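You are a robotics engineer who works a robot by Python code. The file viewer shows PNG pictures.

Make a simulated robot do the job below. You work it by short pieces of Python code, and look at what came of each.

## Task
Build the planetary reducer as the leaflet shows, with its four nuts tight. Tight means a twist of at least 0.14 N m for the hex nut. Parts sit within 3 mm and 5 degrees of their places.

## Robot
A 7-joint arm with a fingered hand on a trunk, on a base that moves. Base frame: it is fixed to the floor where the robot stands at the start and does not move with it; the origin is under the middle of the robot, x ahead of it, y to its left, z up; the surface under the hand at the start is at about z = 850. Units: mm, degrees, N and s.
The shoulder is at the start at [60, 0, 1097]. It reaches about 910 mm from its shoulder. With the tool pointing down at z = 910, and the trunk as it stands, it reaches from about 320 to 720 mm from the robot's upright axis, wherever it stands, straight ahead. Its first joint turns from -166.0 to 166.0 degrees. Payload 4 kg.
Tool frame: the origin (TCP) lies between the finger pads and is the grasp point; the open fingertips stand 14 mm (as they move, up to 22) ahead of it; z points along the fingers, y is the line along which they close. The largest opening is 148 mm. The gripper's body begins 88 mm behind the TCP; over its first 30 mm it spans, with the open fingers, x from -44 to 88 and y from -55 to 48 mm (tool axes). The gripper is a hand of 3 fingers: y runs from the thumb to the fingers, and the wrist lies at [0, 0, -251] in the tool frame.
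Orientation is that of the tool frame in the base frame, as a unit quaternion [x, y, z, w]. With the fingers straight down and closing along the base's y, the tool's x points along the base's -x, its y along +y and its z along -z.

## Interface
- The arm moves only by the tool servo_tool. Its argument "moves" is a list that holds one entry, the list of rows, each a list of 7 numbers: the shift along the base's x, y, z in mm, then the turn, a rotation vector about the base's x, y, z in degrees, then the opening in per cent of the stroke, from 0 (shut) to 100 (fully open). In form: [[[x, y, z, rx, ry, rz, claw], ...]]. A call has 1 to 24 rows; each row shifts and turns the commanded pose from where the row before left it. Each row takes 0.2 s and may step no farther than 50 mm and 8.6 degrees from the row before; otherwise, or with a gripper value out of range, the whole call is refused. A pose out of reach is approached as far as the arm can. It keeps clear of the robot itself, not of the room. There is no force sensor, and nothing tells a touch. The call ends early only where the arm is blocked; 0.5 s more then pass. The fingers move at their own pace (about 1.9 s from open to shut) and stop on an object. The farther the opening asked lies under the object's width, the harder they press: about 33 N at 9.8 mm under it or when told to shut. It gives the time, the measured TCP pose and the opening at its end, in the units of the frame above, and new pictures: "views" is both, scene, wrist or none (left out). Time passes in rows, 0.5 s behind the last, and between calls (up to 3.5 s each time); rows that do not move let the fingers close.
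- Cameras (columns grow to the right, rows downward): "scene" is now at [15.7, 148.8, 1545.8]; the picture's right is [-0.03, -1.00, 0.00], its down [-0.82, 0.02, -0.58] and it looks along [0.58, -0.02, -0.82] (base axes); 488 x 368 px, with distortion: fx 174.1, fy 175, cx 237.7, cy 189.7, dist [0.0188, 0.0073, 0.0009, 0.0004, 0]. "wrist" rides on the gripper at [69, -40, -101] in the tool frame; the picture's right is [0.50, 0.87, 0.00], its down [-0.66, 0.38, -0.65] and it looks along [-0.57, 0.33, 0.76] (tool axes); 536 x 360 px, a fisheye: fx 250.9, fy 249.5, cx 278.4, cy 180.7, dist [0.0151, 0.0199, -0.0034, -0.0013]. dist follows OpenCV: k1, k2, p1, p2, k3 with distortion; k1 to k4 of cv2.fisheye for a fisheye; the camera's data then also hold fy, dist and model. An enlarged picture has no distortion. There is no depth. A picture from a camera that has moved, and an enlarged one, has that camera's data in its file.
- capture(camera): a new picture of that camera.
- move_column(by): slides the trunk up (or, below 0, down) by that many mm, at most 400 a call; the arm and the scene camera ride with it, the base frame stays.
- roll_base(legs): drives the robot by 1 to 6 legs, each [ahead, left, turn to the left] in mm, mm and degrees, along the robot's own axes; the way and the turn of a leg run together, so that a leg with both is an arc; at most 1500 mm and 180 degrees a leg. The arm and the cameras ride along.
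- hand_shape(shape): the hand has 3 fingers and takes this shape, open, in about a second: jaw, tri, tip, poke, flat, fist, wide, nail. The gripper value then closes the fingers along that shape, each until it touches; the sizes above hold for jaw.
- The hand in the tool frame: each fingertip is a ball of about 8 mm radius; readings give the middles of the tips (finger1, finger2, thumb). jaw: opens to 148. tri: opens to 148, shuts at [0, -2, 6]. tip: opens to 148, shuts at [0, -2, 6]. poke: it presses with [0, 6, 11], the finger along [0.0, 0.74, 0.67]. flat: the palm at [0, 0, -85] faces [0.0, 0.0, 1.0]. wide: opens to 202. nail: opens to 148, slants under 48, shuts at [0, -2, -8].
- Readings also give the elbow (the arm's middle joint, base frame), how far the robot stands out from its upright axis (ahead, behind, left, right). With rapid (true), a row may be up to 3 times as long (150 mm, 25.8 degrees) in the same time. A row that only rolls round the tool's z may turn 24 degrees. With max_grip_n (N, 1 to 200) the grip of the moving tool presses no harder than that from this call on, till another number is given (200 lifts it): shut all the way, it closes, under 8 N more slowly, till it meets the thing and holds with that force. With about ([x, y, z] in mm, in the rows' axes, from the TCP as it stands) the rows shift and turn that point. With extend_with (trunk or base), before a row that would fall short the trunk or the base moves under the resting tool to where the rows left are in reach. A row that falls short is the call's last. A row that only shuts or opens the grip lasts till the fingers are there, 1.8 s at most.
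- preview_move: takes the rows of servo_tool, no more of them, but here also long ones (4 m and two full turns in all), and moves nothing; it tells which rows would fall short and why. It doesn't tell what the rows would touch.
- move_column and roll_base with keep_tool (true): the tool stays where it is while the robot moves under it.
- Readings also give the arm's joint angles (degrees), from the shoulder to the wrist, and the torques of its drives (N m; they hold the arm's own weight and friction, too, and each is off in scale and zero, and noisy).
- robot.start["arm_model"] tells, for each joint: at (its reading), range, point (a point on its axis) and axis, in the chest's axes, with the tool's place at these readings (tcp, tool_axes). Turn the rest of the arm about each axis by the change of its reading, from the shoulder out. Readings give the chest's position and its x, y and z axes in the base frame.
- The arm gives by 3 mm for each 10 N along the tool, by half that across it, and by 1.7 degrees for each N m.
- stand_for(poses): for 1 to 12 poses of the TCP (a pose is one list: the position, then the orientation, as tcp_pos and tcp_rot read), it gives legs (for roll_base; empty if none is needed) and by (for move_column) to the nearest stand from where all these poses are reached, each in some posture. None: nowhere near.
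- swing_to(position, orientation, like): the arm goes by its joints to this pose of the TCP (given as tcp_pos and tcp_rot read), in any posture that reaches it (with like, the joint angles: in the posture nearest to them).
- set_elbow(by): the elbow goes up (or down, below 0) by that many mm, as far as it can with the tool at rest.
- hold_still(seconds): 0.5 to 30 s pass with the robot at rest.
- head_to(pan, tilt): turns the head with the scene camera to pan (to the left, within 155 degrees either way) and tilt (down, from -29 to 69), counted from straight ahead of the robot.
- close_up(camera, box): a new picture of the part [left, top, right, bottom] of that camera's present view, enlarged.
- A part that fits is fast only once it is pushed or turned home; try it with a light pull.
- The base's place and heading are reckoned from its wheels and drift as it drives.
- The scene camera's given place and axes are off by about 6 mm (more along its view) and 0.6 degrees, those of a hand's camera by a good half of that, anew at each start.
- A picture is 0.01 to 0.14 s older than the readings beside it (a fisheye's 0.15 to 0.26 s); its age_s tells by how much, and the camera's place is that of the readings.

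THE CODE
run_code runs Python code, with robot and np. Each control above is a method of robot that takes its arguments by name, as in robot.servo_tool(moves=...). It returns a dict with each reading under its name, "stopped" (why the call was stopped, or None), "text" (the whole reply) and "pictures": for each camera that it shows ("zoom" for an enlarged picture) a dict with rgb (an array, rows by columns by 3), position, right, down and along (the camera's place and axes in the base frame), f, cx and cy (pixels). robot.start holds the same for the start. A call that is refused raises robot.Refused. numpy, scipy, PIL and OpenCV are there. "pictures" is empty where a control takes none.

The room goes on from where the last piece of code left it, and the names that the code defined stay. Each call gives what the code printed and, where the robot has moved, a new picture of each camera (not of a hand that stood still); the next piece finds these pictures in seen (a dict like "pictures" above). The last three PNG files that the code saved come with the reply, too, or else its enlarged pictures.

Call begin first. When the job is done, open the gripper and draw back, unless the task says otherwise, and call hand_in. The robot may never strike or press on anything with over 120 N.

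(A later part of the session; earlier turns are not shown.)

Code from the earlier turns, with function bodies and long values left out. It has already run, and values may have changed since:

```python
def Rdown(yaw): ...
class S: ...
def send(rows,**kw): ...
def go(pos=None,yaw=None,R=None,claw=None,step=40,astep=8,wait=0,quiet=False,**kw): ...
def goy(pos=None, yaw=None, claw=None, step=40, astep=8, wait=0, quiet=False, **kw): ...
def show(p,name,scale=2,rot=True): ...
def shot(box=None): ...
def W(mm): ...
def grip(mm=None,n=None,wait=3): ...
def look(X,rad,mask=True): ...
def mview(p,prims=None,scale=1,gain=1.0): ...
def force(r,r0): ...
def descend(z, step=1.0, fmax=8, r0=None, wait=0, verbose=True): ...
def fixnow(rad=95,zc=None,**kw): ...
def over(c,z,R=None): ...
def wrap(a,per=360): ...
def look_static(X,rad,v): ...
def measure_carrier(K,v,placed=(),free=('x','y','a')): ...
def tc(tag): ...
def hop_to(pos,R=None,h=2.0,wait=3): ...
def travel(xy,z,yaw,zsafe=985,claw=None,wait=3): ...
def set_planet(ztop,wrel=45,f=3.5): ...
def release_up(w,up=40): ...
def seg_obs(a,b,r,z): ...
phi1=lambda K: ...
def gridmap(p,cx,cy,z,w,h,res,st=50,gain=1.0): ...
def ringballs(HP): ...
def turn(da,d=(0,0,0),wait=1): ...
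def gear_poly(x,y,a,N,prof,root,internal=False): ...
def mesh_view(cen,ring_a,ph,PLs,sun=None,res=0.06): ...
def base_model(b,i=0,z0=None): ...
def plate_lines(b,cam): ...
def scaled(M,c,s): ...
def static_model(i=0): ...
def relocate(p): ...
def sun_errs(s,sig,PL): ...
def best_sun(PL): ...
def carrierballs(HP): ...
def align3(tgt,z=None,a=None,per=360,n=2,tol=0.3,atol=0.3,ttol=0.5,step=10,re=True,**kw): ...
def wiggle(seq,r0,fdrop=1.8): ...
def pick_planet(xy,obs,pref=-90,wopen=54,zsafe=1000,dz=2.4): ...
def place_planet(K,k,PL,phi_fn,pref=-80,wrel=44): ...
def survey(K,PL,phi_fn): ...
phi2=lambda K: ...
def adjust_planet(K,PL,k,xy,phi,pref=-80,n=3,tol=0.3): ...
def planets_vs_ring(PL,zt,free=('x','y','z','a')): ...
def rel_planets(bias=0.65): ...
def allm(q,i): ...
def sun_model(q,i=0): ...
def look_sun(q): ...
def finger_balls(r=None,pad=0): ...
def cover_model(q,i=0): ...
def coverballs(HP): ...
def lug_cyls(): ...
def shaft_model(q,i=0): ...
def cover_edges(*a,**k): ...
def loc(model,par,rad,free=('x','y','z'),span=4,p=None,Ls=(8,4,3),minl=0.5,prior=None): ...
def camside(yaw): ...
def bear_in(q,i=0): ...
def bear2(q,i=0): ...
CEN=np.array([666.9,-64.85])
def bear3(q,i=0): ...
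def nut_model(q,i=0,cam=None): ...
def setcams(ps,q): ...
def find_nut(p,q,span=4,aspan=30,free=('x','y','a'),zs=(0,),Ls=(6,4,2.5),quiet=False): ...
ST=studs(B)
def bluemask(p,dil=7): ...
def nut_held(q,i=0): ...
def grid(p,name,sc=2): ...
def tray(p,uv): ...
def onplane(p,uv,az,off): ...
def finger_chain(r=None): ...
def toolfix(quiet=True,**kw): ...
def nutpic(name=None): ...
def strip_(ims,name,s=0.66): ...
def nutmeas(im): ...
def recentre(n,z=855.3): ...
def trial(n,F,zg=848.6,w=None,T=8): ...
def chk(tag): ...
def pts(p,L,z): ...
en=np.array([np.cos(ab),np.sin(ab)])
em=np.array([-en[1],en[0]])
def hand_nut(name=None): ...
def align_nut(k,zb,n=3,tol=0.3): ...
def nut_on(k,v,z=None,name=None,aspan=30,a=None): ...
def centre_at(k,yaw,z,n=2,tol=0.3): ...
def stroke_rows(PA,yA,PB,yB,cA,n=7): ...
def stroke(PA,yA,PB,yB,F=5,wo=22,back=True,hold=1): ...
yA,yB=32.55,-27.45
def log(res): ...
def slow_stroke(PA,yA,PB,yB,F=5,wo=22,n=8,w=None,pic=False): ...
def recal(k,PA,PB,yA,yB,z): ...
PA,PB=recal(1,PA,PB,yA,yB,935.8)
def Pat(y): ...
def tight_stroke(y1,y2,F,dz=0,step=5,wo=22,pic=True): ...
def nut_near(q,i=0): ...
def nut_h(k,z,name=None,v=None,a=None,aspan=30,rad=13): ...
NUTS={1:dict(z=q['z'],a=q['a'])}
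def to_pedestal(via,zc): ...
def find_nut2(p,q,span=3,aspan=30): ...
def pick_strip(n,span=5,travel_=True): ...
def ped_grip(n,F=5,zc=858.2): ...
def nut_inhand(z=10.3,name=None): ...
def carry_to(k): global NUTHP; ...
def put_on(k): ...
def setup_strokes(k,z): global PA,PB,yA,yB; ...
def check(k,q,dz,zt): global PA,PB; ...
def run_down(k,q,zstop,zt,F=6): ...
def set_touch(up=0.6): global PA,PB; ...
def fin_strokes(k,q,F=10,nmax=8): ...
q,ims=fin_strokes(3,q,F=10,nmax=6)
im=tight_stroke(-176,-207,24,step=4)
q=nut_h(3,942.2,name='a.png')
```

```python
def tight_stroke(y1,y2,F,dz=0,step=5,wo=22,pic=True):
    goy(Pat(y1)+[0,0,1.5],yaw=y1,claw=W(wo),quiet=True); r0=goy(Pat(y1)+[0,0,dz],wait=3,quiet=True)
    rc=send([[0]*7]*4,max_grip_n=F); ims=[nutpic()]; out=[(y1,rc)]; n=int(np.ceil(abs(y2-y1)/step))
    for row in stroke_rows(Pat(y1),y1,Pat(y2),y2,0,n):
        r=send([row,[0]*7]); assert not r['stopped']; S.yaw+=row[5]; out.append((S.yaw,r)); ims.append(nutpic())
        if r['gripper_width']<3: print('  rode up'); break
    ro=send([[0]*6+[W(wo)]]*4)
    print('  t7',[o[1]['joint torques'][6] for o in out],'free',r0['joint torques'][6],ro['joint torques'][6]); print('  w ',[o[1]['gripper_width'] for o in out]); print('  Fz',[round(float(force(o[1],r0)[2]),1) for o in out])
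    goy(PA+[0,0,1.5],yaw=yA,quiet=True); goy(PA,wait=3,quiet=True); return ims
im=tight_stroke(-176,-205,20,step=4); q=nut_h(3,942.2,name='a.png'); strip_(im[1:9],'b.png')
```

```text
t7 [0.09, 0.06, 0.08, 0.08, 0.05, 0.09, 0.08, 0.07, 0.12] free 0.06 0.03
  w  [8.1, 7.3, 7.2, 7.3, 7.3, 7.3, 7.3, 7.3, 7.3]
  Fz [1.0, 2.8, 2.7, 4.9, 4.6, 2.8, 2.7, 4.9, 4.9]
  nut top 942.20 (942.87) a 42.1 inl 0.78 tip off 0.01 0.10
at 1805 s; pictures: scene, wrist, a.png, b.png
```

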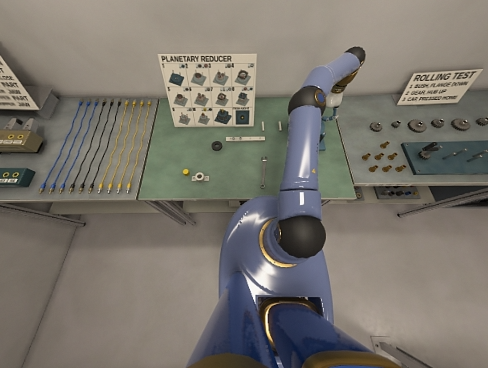

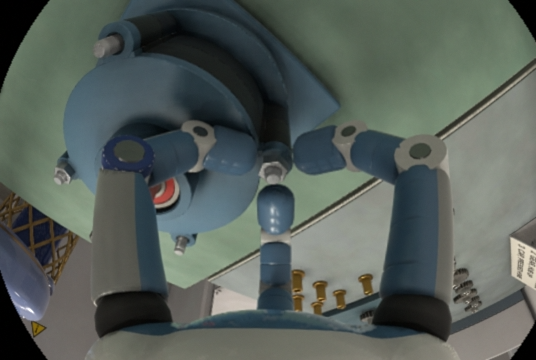

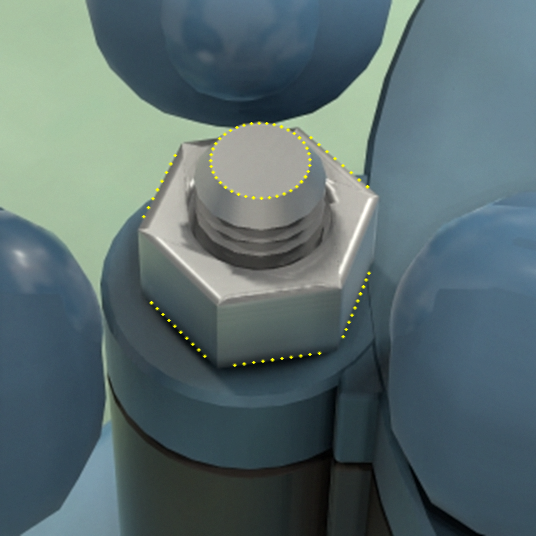

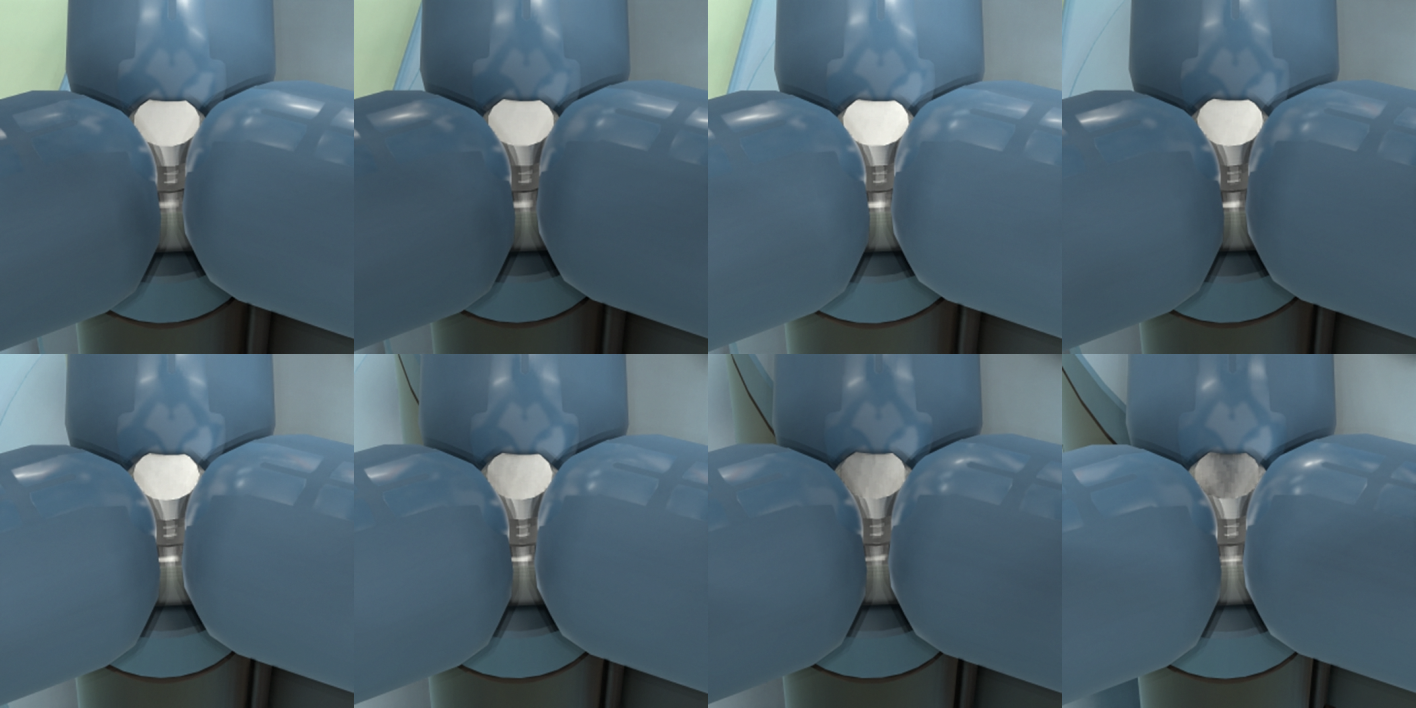

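```python
def firm(k,q,F=20,nmax=6):
    ims=[]
    for j in range(nmax):
        a=q['a']; y1=yA-((yA-a+2)%60)
        if y1<yB+18: y1=yA
        y2=yB+1.5; im=tight_stroke(y1,y2,F,step=6); q=check(k,q,0.05,S.zt); ims.append(S.raw)
        adv=(a-q['a'])%60; print('  stroke %.0f -> %.0f: nut advanced %.1f (mod 60) of %.0f'%(y1,y2,adv,y1-y2))
        if abs(wrap(q['a']-y2-3,60))>9: break
    return q,ims
S.zt=set_touch(); print(S.zt)
q,ims=firm(3,q); strip_(ims,'a.png')
```

```text
touch True dz -0.65
934.4360814889245
  t7 [0.02, -0.04, 0.1, 0.08, 0.09, -0.01, 0.04, 0.13, 0.15, 0.01, 0.08] free 0.02 0.04
  w  [8.9, 8.0, 8.0, 8.0, 8.0, 8.0, 7.9, 7.9, 7.8, 7.4, 8.0]
  Fz [1.4, 2.7, 2.9, 3.1, 3.2, 2.9, 3.5, 2.9, 1.8, 2.6, 5.1]
  nut top 942.21 (942.20) a 51.8 inl 0.87 tip off -0.03 -0.00
  stroke -147 -> -206: nut advanced 50.3 (mod 60) of 58
at 1831 s; pictures: scene, wrist, a.png
```

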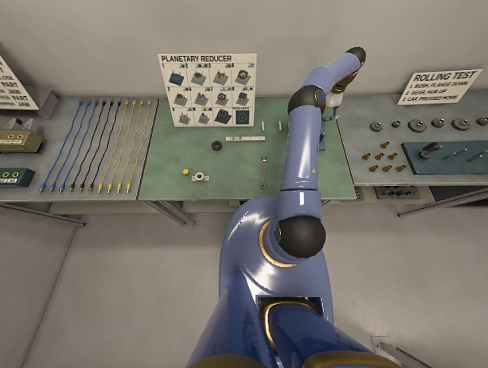

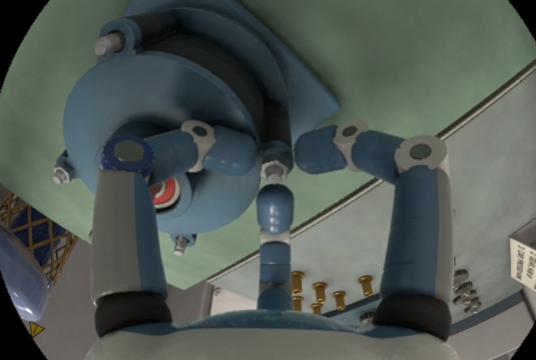

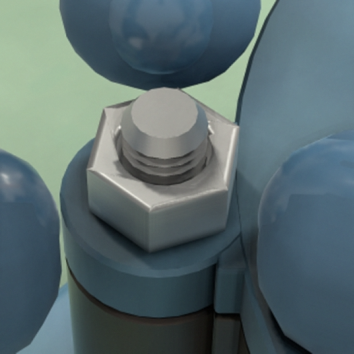

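```python
def watch_stroke(k,y1,y2,F,step=4,wo=22,dz=0):
    goy(Pat(y1)+[0,0,1.5],yaw=y1,claw=W(wo),quiet=True); r0=goy(Pat(y1)+[0,0,dz],wait=3,quiet=True); ims=[nutpic()]
    rc=send([[0]*7]*4,max_grip_n=F); ims.append(nutpic()); out=[(y1,rc)]; n=int(np.ceil(abs(y2-y1)/step))
    for row in stroke_rows(Pat(y1),y1,Pat(y2),y2,0,n):
        r=send([row,[0]*7,[0]*7]); assert not r['stopped']; S.yaw+=row[5]; out.append((S.yaw,r)); ims.append(nutpic())
        if r['gripper_width']<3: print('  rode up'); break
    ro=send([[0]*6+[W(wo)]]*4); ims.append(nutpic())
    print('  t7',[o[1]['joint torques'][6] for o in out],'free',r0['joint torques'][6],ro['joint torques'][6]); print('  w ',[o[1]['gripper_width'] for o in out]); print('  F',[np.round(force(o[1],r0),0).tolist() for o in out])
    q=nut_h(k,942.2); goy(PA+[0,0,1.5],yaw=yA,quiet=True); goy(PA,wait=3,quiet=True); return q,ims
q,im=watch_stroke(3,-147.45,-183,10,step=4); q=nut_h(3,942.2); strip_(im,'a.png')
```

```text
t7 [0.0, 0.0, 0.01, 0.11, 0.1, 0.09, 0.01, 0.08, 0.09, 0.03] free 0.03 0.03
  w  [9.7, 9.4, 8.9, 9.5, 9.6, 9.9, 8.9, 7.4, 7.4, 7.1]
  F [[1.0, -2.0, 3.0], [1.0, -1.0, 3.0], [1.0, -3.0, 3.0], [3.0, -0.0, 3.0], [2.0, 1.0, 3.0], [2.0, 1.0, 2.0], [1.0, -0.0, -1.0], [2.0, -3.0, -2.0], [1.0, -1.0, -2.0], [-0.0, -1.0, -0.0]]
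  nut top 942.14 (942.93) a 4.2 inl 0.74 tip off -0.16 -0.02
  nut top 942.62 (942.23) a 7.9 inl 0.42 tip off 0.04 0.05
at 1851 s; pictures: scene, wrist, a.png
```

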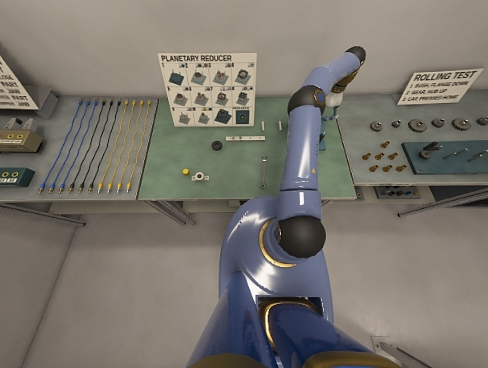

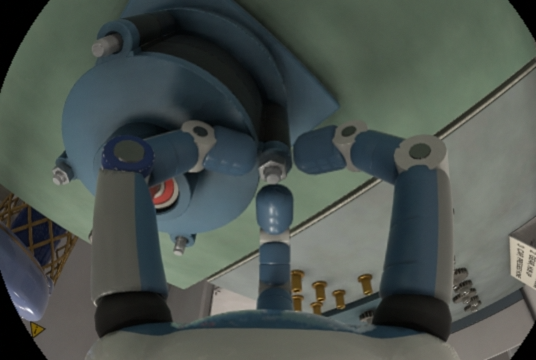

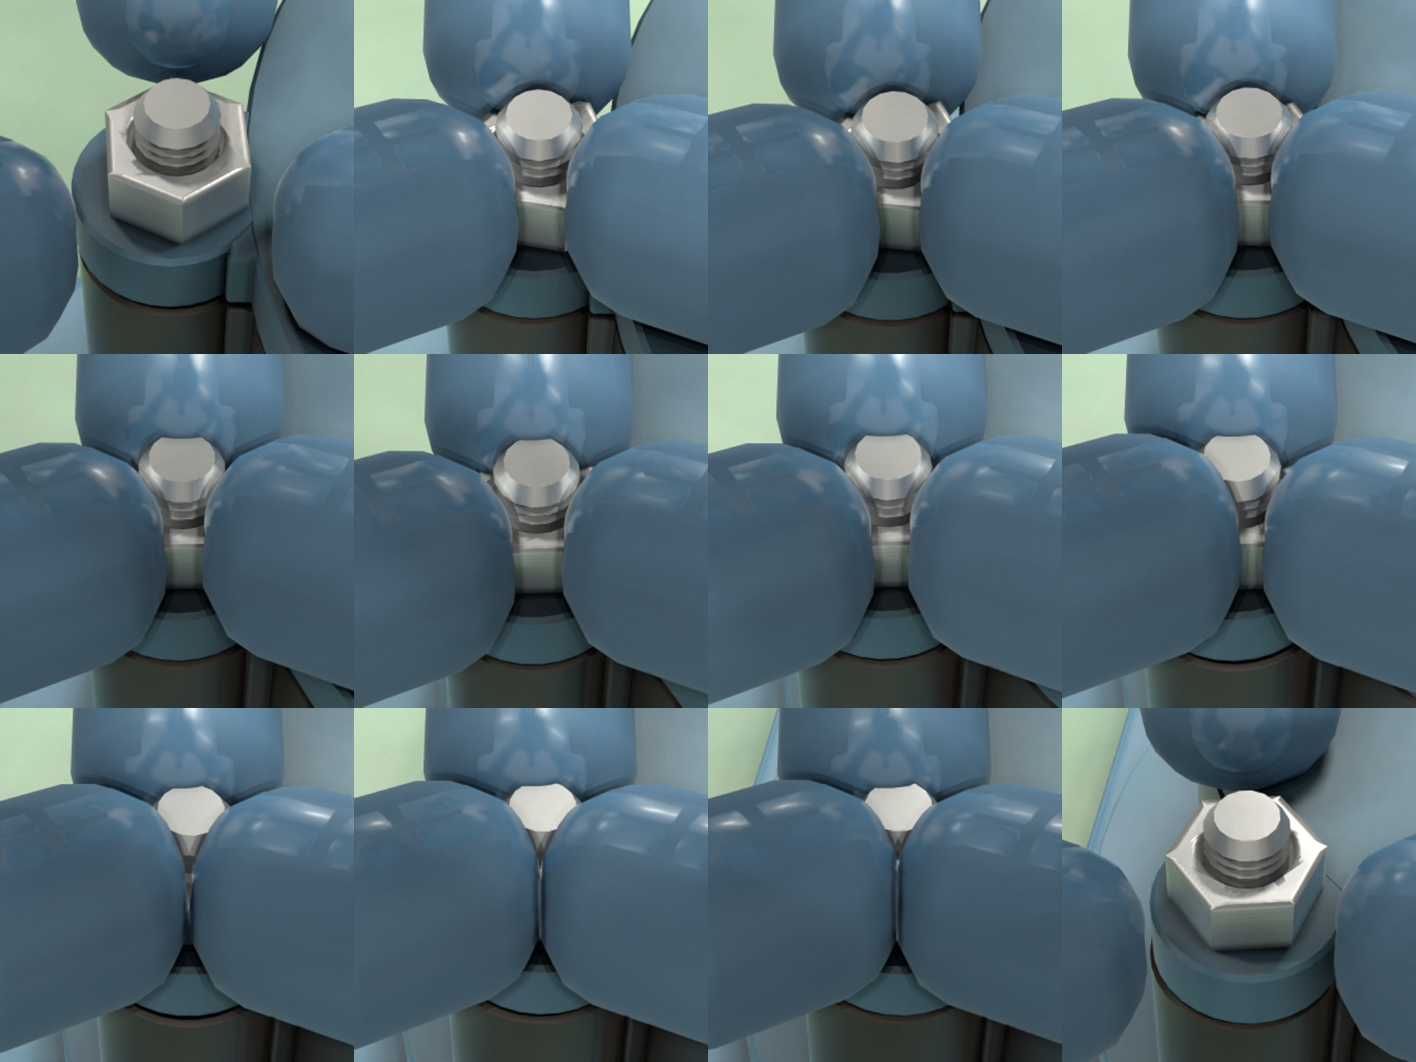

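```python
def tips_r(r): return [round(float(np.hypot(t[0],t[1])),1) for t in r['fingertips']]
for i in range(3):
    send([[0]*6+[S.claw]]*15); q=nut_h(3,942.2,a=q['a'],aspan=15)
v=fixnow(quiet=True,zc=905); zt=v['tool'][0][2]; print('tool z',zt,'PA',PA)
y=yA-((yA-q['a']+1)%60); print(y); ims=[]
for z in (936.6,935.2):
    goy(Pat(y)+[0,0,z-zt+1.5],yaw=y,claw=W(22),quiet=True); r0=goy(Pat(y)+[0,0,z-zt],wait=3,quiet=True); print('z',fixnow(quiet=True,zc=905)['tool'][0]-[*ST[3],0])
    for F in (4,7,12,20):
        r=send([[0]*7]*8,max_grip_n=F); print('  F',F,r['gripper_width'],tips_r(r),[t[2] for t in r['fingertips']],np.round(force(r,r0),1),r['joint torques'][6]); ims.append(nutpic())
    send([[0]*6+[W(22)]]*3)
strip_(ims,'a.png')
```

```text
nut top 942.19 (942.18) a 16.3 inl 0.57 tip off 0.00 -0.01
  nut top 942.23 (942.21) a 16.3 inl 0.59 tip off 0.03 0.07
  nut top 942.23 (942.21) a 16.3 inl 0.57 tip off 0.03 0.07
tool z 934.3202687708897 PA [728.22 -97.88 935.03]
-164.74101644917602
z [  0.42   0.04 935.34]
  F 4 6.2 [12.3, 12.3, 11.0] [-6.4, -8.3, -7.9] [ 0.  -0.3  2. ] 0.03
  F 7 4.9 [12.3, 12.3, 11.0] [-6.4, -8.3, -7.9] [-0.  -0.2  2.7] 0.02
  F 12 4.8 [12.3, 12.3, 11.0] [-6.4, -8.3, -7.9] [ 0.  -0.3  2.7] 0.03
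  F 20 4.3 [12.3, 12.3, 11.0] [-6.4, -8.3, -7.9] [-0.1 -0.2  2.6] 0.05
z [  0.04  -0.28 935.  ]
  F 4 7.5 [12.1, 11.2, 11.7] [-8.0, -7.2, -8.3] [ 0.  -1.4  1.6] 0.05
  F 7 6.5 [12.1, 11.5, 11.7] [-8.0, -7.8, -8.3] [-0.2 -1.1  1.8] 0.03
  F 12 6.0 [10.2, 11.3, 10.7] [-8.3, -7.7, -8.4] [-0.  -0.8  2.1] 0.05
  F 20 5.2 [10.2, 11.3, 10.7] [-8.3, -7.7, -8.4] [ 0.1 -0.9  2.6] 0.05
at 1882 s; pictures: scene, wrist, a.png
```

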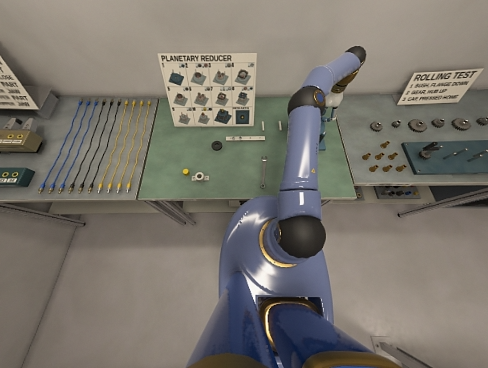

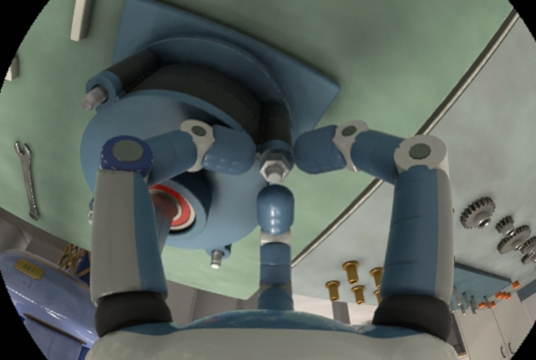

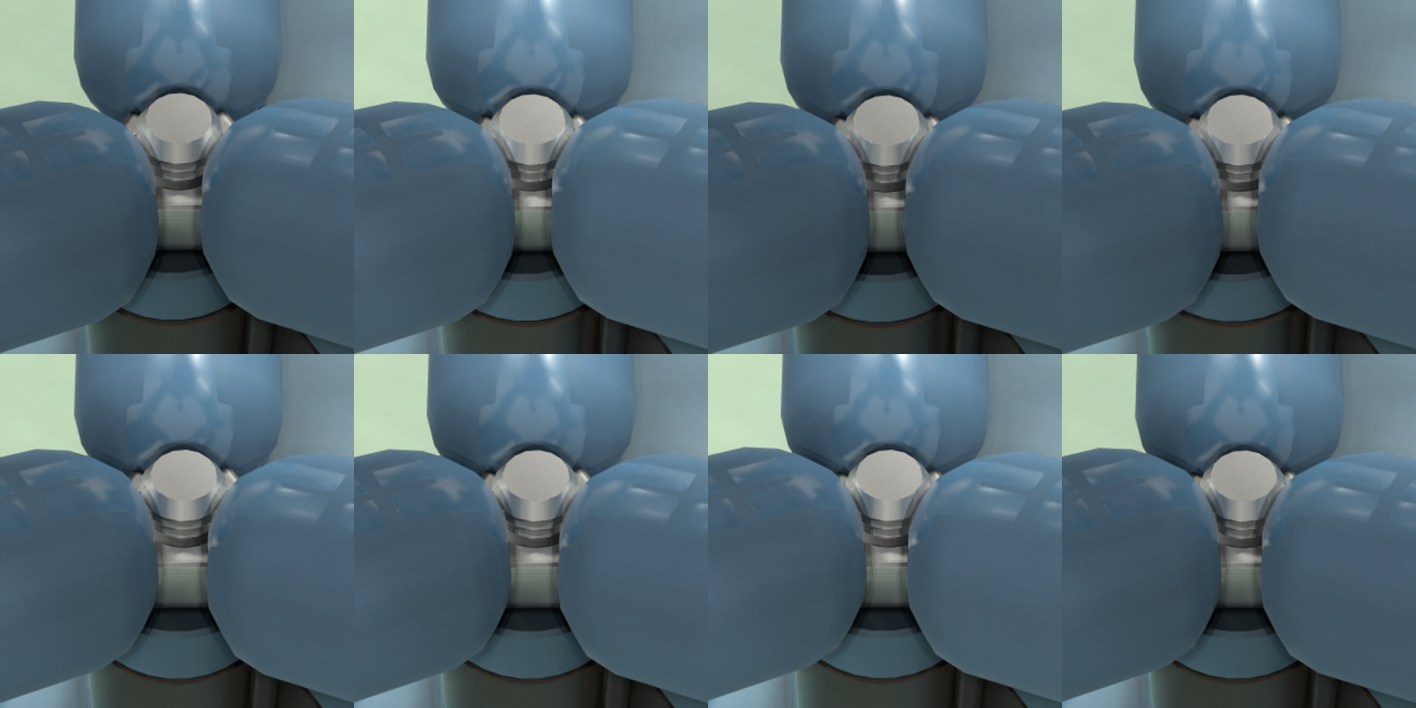

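```python
def firm_stroke(k,q,F,y2=None,step=6,wo=22):
    y1=yA-((yA-q['a']+2)%60)
    if y1<yB+20: y1=yA
    y2=yB+1.5 if y2 is None else y2
    if abs(S.yaw-y1)>0.01 or np.linalg.norm(S.pos-Pat(y1))>0.01: goy(Pat(y1)+[0,0,1.2],yaw=y1,claw=W(wo),quiet=True); goy(Pat(y1),wait=1,quiet=True)
    r0=S.last; rc=send([[0]*7]*2,max_grip_n=F); out=[rc]; n=int(np.ceil(abs(y2-y1)/step))
    for row in stroke_rows(Pat(y1),y1,Pat(y2),y2,0,n):
        r=send([row,[0]*7]); assert not r['stopped']; S.yaw+=row[5]; out.append(r)
    ro=send([[0]*6+[W(wo)]]*3); v=fixnow(quiet=True,zc=905); a0=q['a']
    print('stroke %.0f -> %.0f F %g'%(y1,y2,F),'t7',[o['joint torques'][6] for o in out],'free',r0['joint torques'][6],ro['joint torques'][6],'w',out[1]['gripper_width'],out[-1]['gripper_width'],'tool',np.round(v['tool'][0]-[*ST[k],0],1))
    q=nut_h(k,942.2,v=v); print('   lag at start %.1f, at end %.1f'%(wrap(a0-y1,60),wrap(q['a']-y2,60))); return q
PA=PA+[0,0,1.3]; PB=PB+[0,0,1.3]
q=nut_h(3,942.2); ims=[]
for j in range(3):
    q=firm_stroke(3,q,15); ims.append(S.raw)
goy(PA+[0,0,1.2],yaw=yA,quiet=True); goy(PA,wait=12,quiet=True); q=nut_h(3,942.2); ims.append(S.raw); strip_(ims,'a.png')
```

```text
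nut top 942.17 (942.91) a 16.8 inl 0.61 tip off -0.02 -0.03
stroke -165 -> -206 F 15 t7 [0.01, 0.03, 0.05, -0.02, 0.08, 0.06, 0.1, 0.15] free 0.06 0.03 w 8.5 8.1 tool [ -0.3  -0.4 933.7]
  nut top 942.18 (942.12) a 41.5 inl 0.57 tip off 0.23 -0.09
   lag at start 2.0, at end 7.5
stroke -147 -> -206 F 15 t7 [0.15, 0.13, 0.23, 0.17, 0.2, 0.08, 0.23, 0.16, 0.05, 0.08, 0.17] free 0.06 0.08 w 7.0 6.1 tool [ -0.9  -1.3 934.1]
  nut top 942.71 (942.59) a 44.1 inl 0.33 tip off 0.00 -0.17
   lag at start 9.0, at end 10.1
stroke -147 -> -206 F 15 t7 [0.09, 0.22, 0.19, 0.2, 0.19, 0.04, 0.22, 0.14, 0.13, 0.16, 0.14] free 0.08 0.06 w 6.1 2.5 tool [  0.2  -0.7 934.9]
  nut top 941.40 (941.10) a 41.4 inl 0.57 tip off -0.18 0.05
   lag at start 11.6, at end 7.4
  nut top 942.13 (942.12) a 44.5 inl 0.78 tip off 0.00 -0.07
at 1925 s; pictures: scene, wrist, a.png
```

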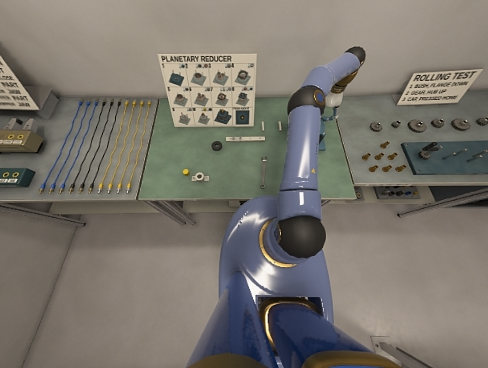

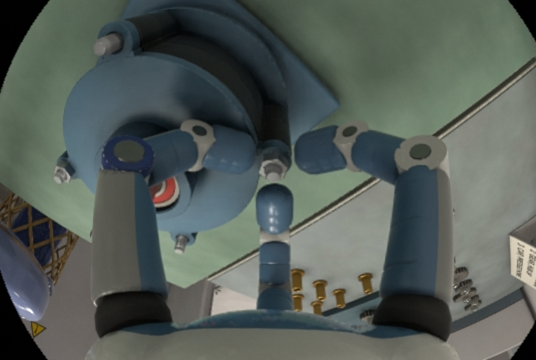

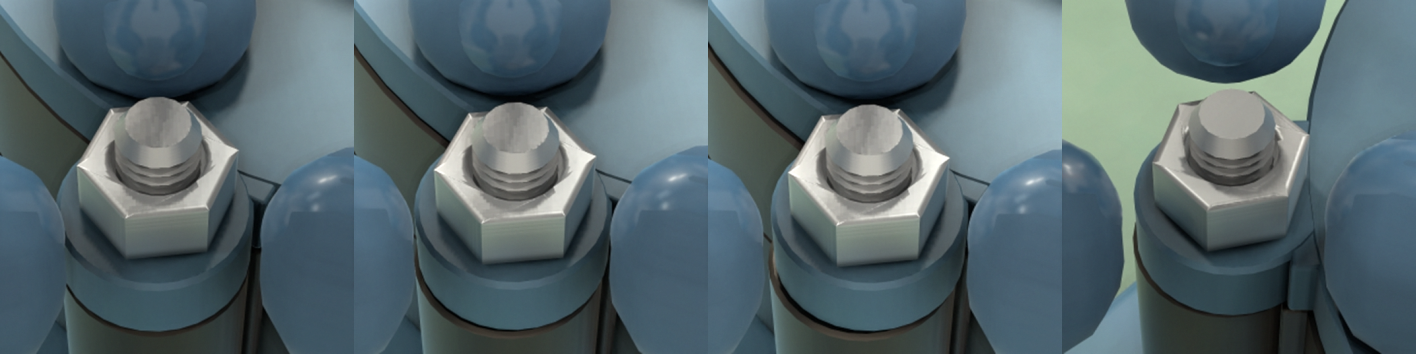

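```python
PA=PA+[0.3,0.5,1.2]; PB=PB+[0.3,0.5,1.2]; hop_to(PA)
q=firm_stroke(3,q,33,y2=-178,step=3); ims=[S.raw]
q=firm_stroke(3,q,33,y2=-178,step=3); ims.append(S.raw)
goy(PA+[0,0,1.2],yaw=yA,quiet=True); goy(PA,wait=22,quiet=True); q=nut_h(3,942.2); ims.append(S.raw); strip_(ims,'a.png',1)
```

```text
stroke -147 -> -178 F 33 t7 [0.09, 0.23, 0.22, 0.24, 0.28, 0.3, 0.29, 0.28, 0.25, 0.23, 0.29, 0.24] free 0.06 0.03 w 8.2 7.6 tool [  0.3  -0.3 936. ]
  nut top 942.18 (942.17) a 39.5 inl 0.66 tip off -0.04 -0.10
   lag at start 11.9, at end -22.5
stroke -147 -> -178 F 33 t7 [0.03, 0.06, 0.19, 0.22, 0.28, 0.35, 0.34, 0.28, 0.29, 0.28, 0.26, 0.21] free 0.05 0.04 w 9.4 7.4 tool [  1.6   0.  936.1]
  nut top 942.22 (942.20) a 39.4 inl 0.93 tip off -0.05 -0.12
   lag at start 7.0, at end -22.6
  nut top 942.24 (942.23) a 39.4 inl 0.65 tip off 0.05 0.26
at 1961 s; pictures: scene, wrist, a.png
```

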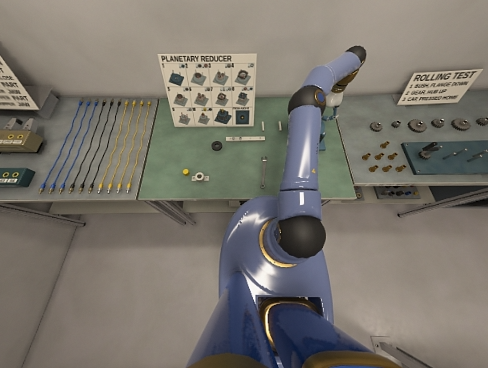

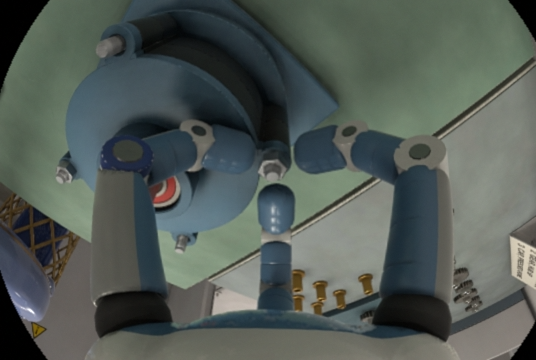

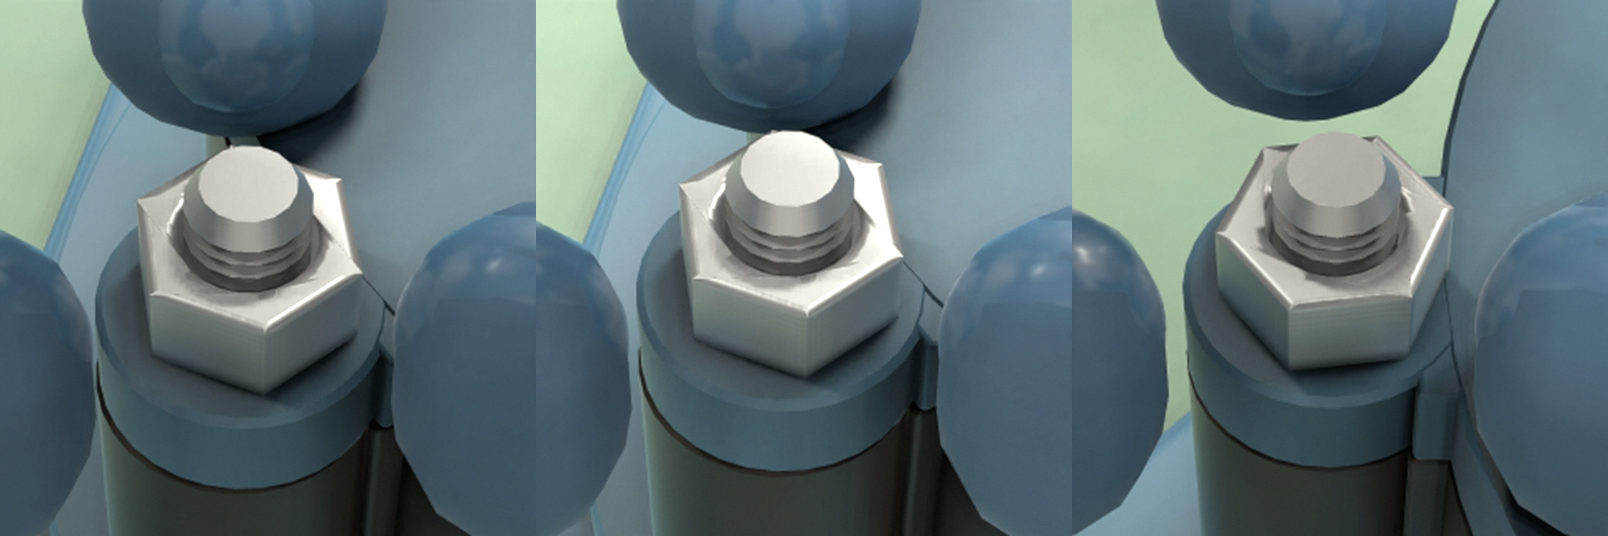

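```python
NUTS[3]=dict(z=q['z'],a=q['a'])
go(S.pos+[0,0,25],step=10,quiet=True)
n3,im=pick_strip(dict(x=554.5,y=250.5,a=18))
im.append(to_pedestal([[580,170],635*en-120*em],868.5)); im.append(nutpic()); strip_(im,'a.png')
```

```text
nut {'x': 552.1, 'y': 250.17, 'a': 18.27, 'inl': 0.62}
  nut {'x': 552.69, 'y': 249.69, 'a': 17.85, 'inl': 0.59}
  touch at 863.2 [-0.5  0.1  3.4]
  grip w 9.7 [[11.6, 5.4, -9.7], [-10.9, 6.6, -8.4], [-0.6, -12.9, -9.5]] stop None
  row 338
  arrived w 0.1 364
Traceback (most recent call last):
  File "code194", line 5, in <module>
    im.append(to_pedestal([[580,170],635*en-120*em],868.5)); im.append(nutpic()); strip_(im,'a.png')
              ~~~~~~~~~~~^^^^^^^^^^^^^^^^^^^^^^^^^^^^^^^^^
  File "code179", line 17, in to_pedestal
    im=nutpic(); print('  arrived w',r['gripper_width'],nutmeas(im)); assert r['gripper_width']>8
                                                                             ^^^^^^^^^^^^^^^^^^^^
AssertionError
at 1978 s; pictures: scene, wrist, 2629_zoom.png, 2633_zoom.png, 2638_zoom.png
```

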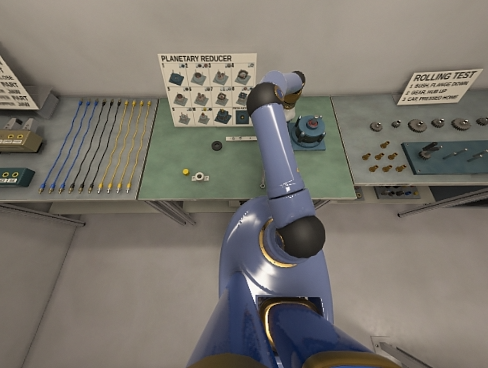

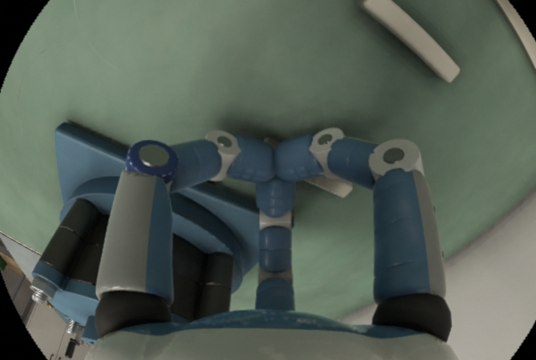

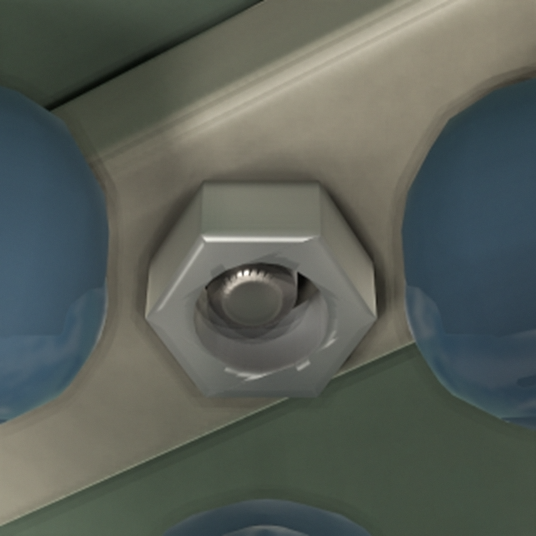

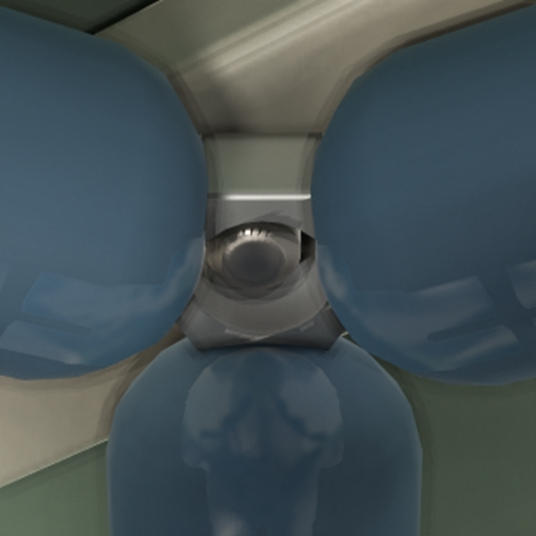

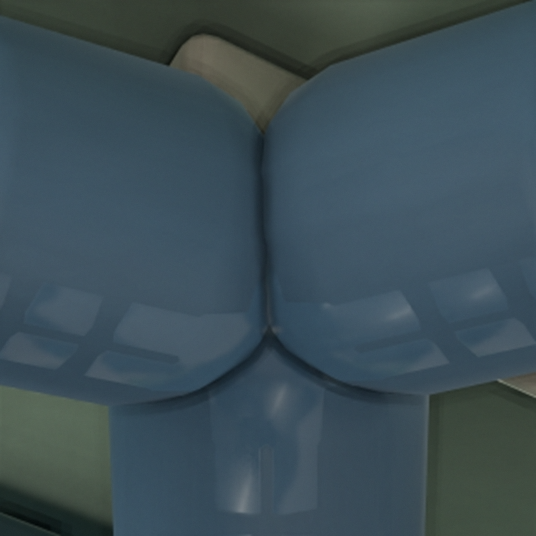

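```python
go(S.pos+[-5,10,50],step=20,claw=W(40),quiet=True); r=goy([575,205,950],yaw=-12,claw=W(100),wait=6)
p=shot(); show(p,'a.png',2)
```

```text
t=1982 cmd [575. 205. 950.] yaw -12.0 | err [ 0.    3.25 -0.2 ] [ 0.32 -0.26 -0.17] | w 99.0 | stop None
at 1982 s; pictures: scene, wrist, a.png
```

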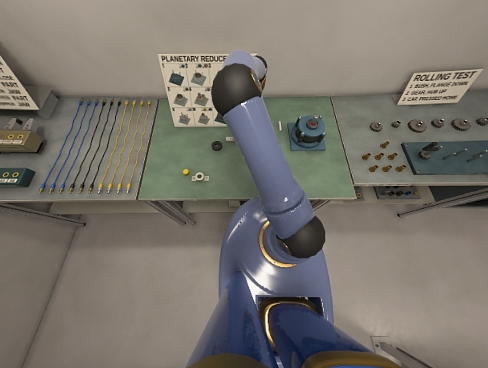

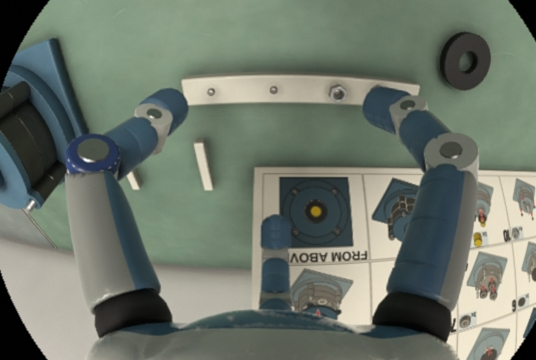

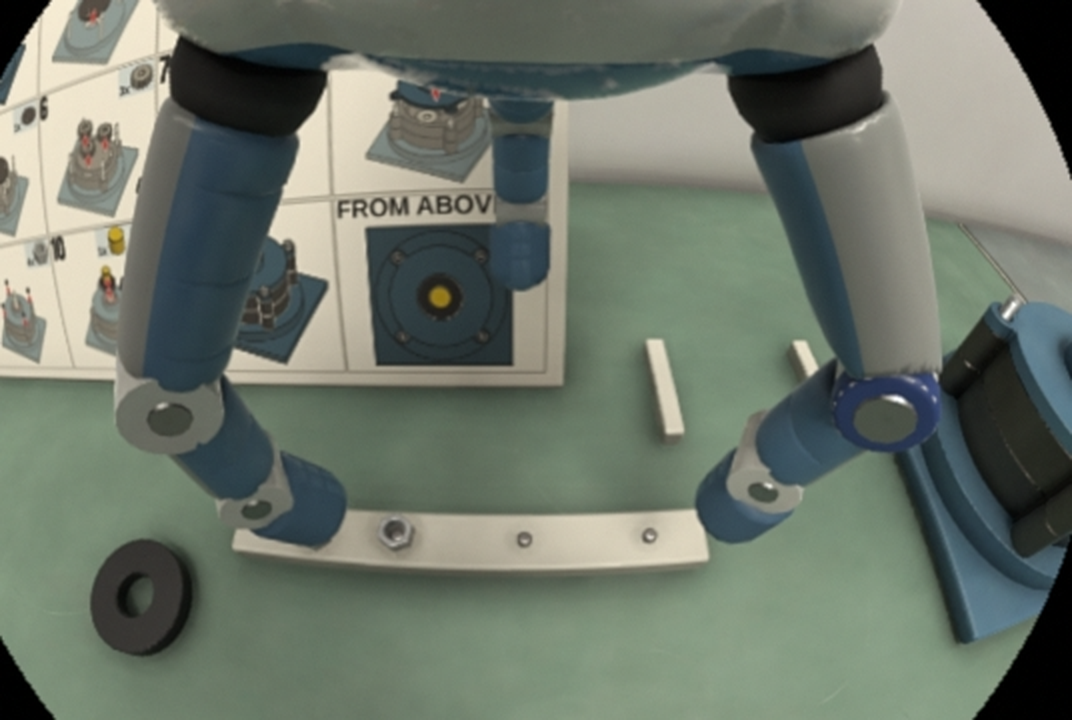

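```python
def pick_strip(n,yb=-42,span=5,travel_=True):
    if travel_:
        if S.pos[2]<1030 and np.hypot(*(S.pos[:2]-CEN))<150: go([S.pos[0],S.pos[1],1030],step=25,quiet=True)
        goy([n['x']-10,n['y']-15,max(S.pos[2],950)],yaw=yb,claw=W(30),quiet=True); goy([n['x'],n['y'],885],step=30,wait=4,quiet=True)
    p=look([n['x'],n['y'],864],16,mask=False); n=find_nut2(p,dict(n,z=868),span=span,aspan=30); assert n['inl']>0.35
    y=yb+wrap(n['a']-yb,60); goy(over(n,871,Rdown(y)),yaw=y,claw=W(23),step=8,wait=4,quiet=True)
    p=look([n['x'],n['y'],864],13,mask=False); n=find_nut2(p,n,span=2,aspan=0); assert n['inl']>0.35; im=[mview(p,nut_model(n))[::-1,::-1]]
    y=y+wrap(n['a']-y,60); goy(over(n,865,Rdown(y)),yaw=y,step=4,wait=3,quiet=True); r0=S.last
    hit=descend(857,0.8,1.4,r0=r0,wait=2,verbose=False); print('  touch at %.1f'%S.pos[2],np.round(force(S.last,r0),1)); assert hit
    grip(None,2,wait=1); im.append(nutpic()); row=nutmeas(im[-1]); print('  row',row); return n,im,row
n3,im,row=pick_strip(dict(x=552.7,y=249.7,a=18),yb=-102)
if row<=320: im.append(to_pedestal([[580,170],635*en-120*em],S.pos[2]+7.7)); im.append(nutpic())
strip_(im,'a.png')
```

```text
nut {'x': 553.81, 'y': 249.41, 'a': 10.37, 'inl': 0.6}
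  nut {'x': 553.84, 'y': 249.29, 'a': 10.44, 'inl': 0.55}
  touch at 861.0 [-0.2 -0.3  2.1]
  grip w 12.5 [[16.1, 10.1, -8.4], [-12.0, 6.7, -8.0], [0.2, -13.2, -8.1]] stop None
  row 309
  arrived w 0.2 352
Traceback (most recent call last):
  File "code196", line 13, in <module>
    if row<=320: im.append(to_pedestal([[580,170],635*en-120*em],S.pos[2]+7.7)); im.append(nutpic())
                           ~~~~~~~~~~~^^^^^^^^^^^^^^^^^^^^^^^^^^^^^^^^^^^^^^^^
  File "code179", line 17, in to_pedestal
    im=nutpic(); print('  arrived w',r['gripper_width'],nutmeas(im)); assert r['gripper_width']>8
                                                                             ^^^^^^^^^^^^^^^^^^^^
AssertionError
at 1999 s; pictures: scene, wrist, 2648_zoom.png, 2656_zoom.png, 2661_zoom.png
```

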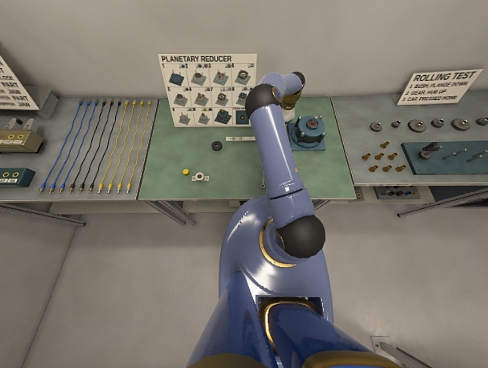

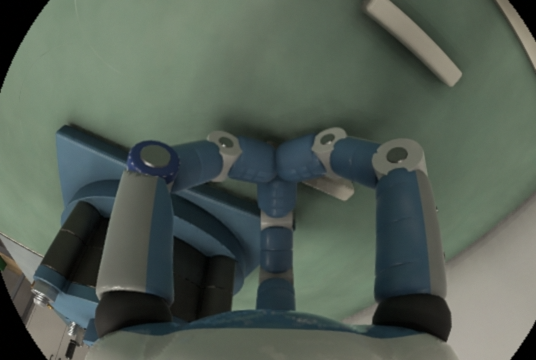

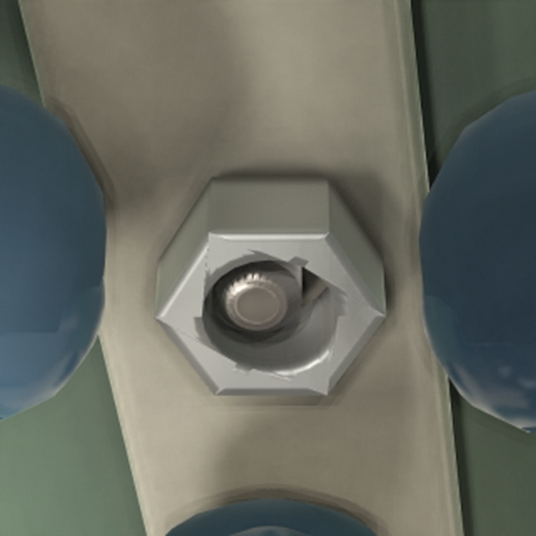

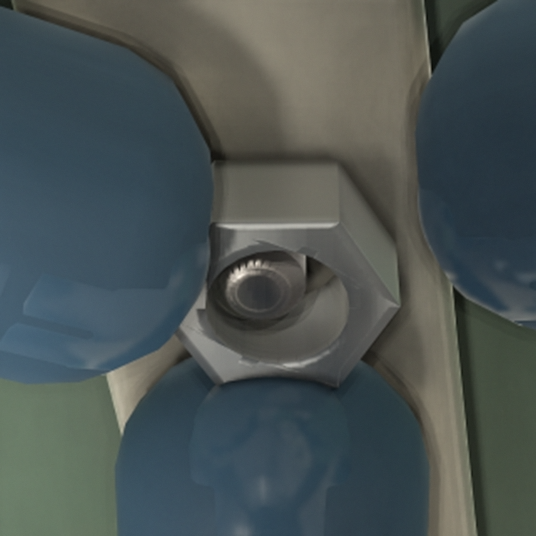

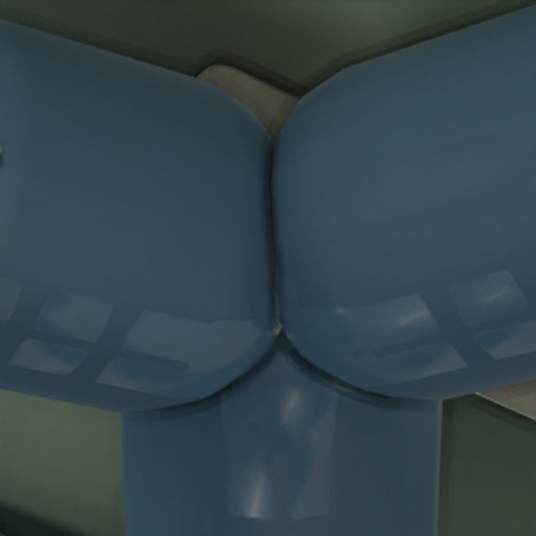

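```python
go(S.pos+[-5,10,50],step=20,claw=W(40),quiet=True); r=goy([565,235,940],yaw=-12,claw=W(110),wait=6)
p=shot(); show(p,'a.png',2)
```

```text
t=2003 cmd [565. 235. 940.] yaw -12.0 | err [-0.6   2.95  0.8 ] [ 0.29 -0.49 -0.29] | w 109.0 | stop None
at 2003 s; pictures: scene, wrist, a.png
```

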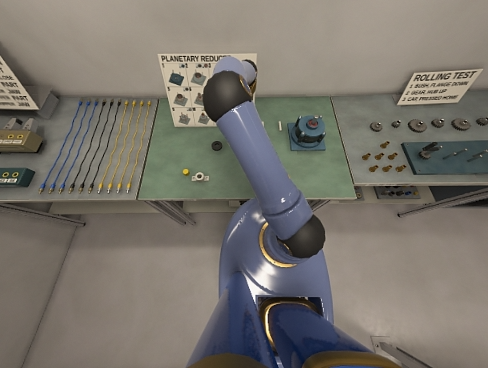

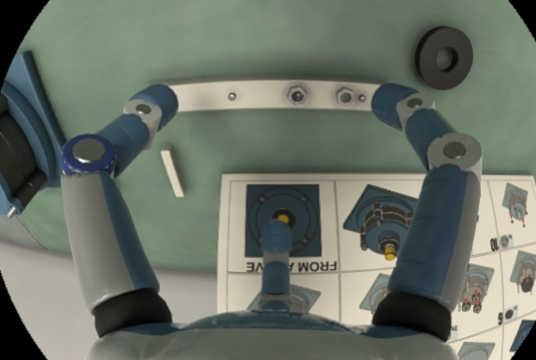

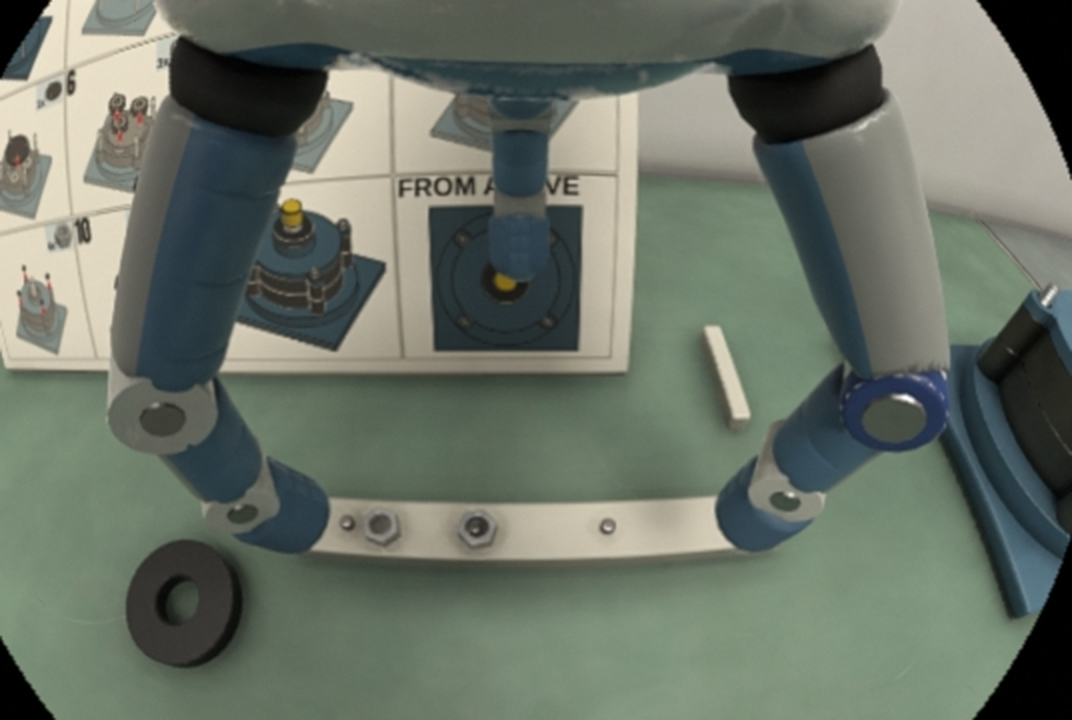

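```python
def pick_strip(n,yb=-42,span=5,travel_=True,wo=19.5):
    if travel_:
        if S.pos[2]<1030 and np.hypot(*(S.pos[:2]-CEN))<150: go([S.pos[0],S.pos[1],1030],step=25,quiet=True)
        goy([n['x']-5,n['y']-10,max(S.pos[2],950)],yaw=yb,claw=W(30),quiet=True); goy([n['x'],n['y'],885],step=30,wait=4,quiet=True)
    p=look([n['x'],n['y'],864],16,mask=False); n=find_nut2(p,dict(n,z=868),span=span,aspan=30); assert n['inl']>0.35
    y=yb+wrap(n['a']-yb,60); goy(over(n,871,Rdown(y)),yaw=y,claw=W(wo),step=8,wait=4,quiet=True)
    p=look([n['x'],n['y'],864],13,mask=False); n=find_nut2(p,n,span=2,aspan=0); assert n['inl']>0.35; im=[mview(p,nut_model(n))[::-1,::-1]]
    y=y+wrap(n['a']-y,60); goy(over(n,865,Rdown(y)),yaw=y,step=4,wait=3,quiet=True); r0=S.last
    hit=descend(857,0.8,1.3,r0=r0,wait=2,verbose=False); print('  touch at %.1f'%S.pos[2],np.round(force(S.last,r0),1)); assert hit
    grip(None,2,wait=4); im.append(nutpic()); row0=nutmeas(im[-1]); zg=S.pos[2]
    r=go(S.pos+[0,0,3],step=3,wait=4,quiet=True); im.append(nutpic()); row=nutmeas(im[-1]); print('  rows',row0,row,r['gripper_width'],tips_r(r))
    return n,im,(row<=322 and r['gripper_width']>9.3),zg
n3,im,ok,zg=pick_strip(dict(x=553.8,y=249.3,a=15),yb=-102)
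if ok: im.append(to_pedestal([[580,170],635*en-120*em],zg+7.7)); im.append(nutpic())
strip_(im,'a.png')
```

```text
nut {'x': 552.98, 'y': 246.65, 'a': 0.76, 'inl': 0.46}
  nut {'x': 552.47, 'y': 245.73, 'a': 0.62, 'inl': 0.49}
  touch at 861.8 [-0.2 -0.2  2.6]
  grip w 10.9 [[11.3, 6.8, -8.3], [-10.2, 5.6, -8.6], [-0.7, -12.7, -7.8]] stop None
  rows 322 320 10.1 [13.2, 11.9, 12.7]
  arrived w 0.0 368
Traceback (most recent call last):
  File "code198", line 15, in <module>
    if ok: im.append(to_pedestal([[580,170],635*en-120*em],zg+7.7)); im.append(nutpic())
                     ~~~~~~~~~~~^^^^^^^^^^^^^^^^^^^^^^^^^^^^^^^^^^
  File "code179", line 17, in to_pedestal
    im=nutpic(); print('  arrived w',r['gripper_width'],nutmeas(im)); assert r['gripper_width']>8
                                                                             ^^^^^^^^^^^^^^^^^^^^
AssertionError
at 2021 s; pictures: scene, wrist, 2678_zoom.png, 2680_zoom.png, 2685_zoom.png
```

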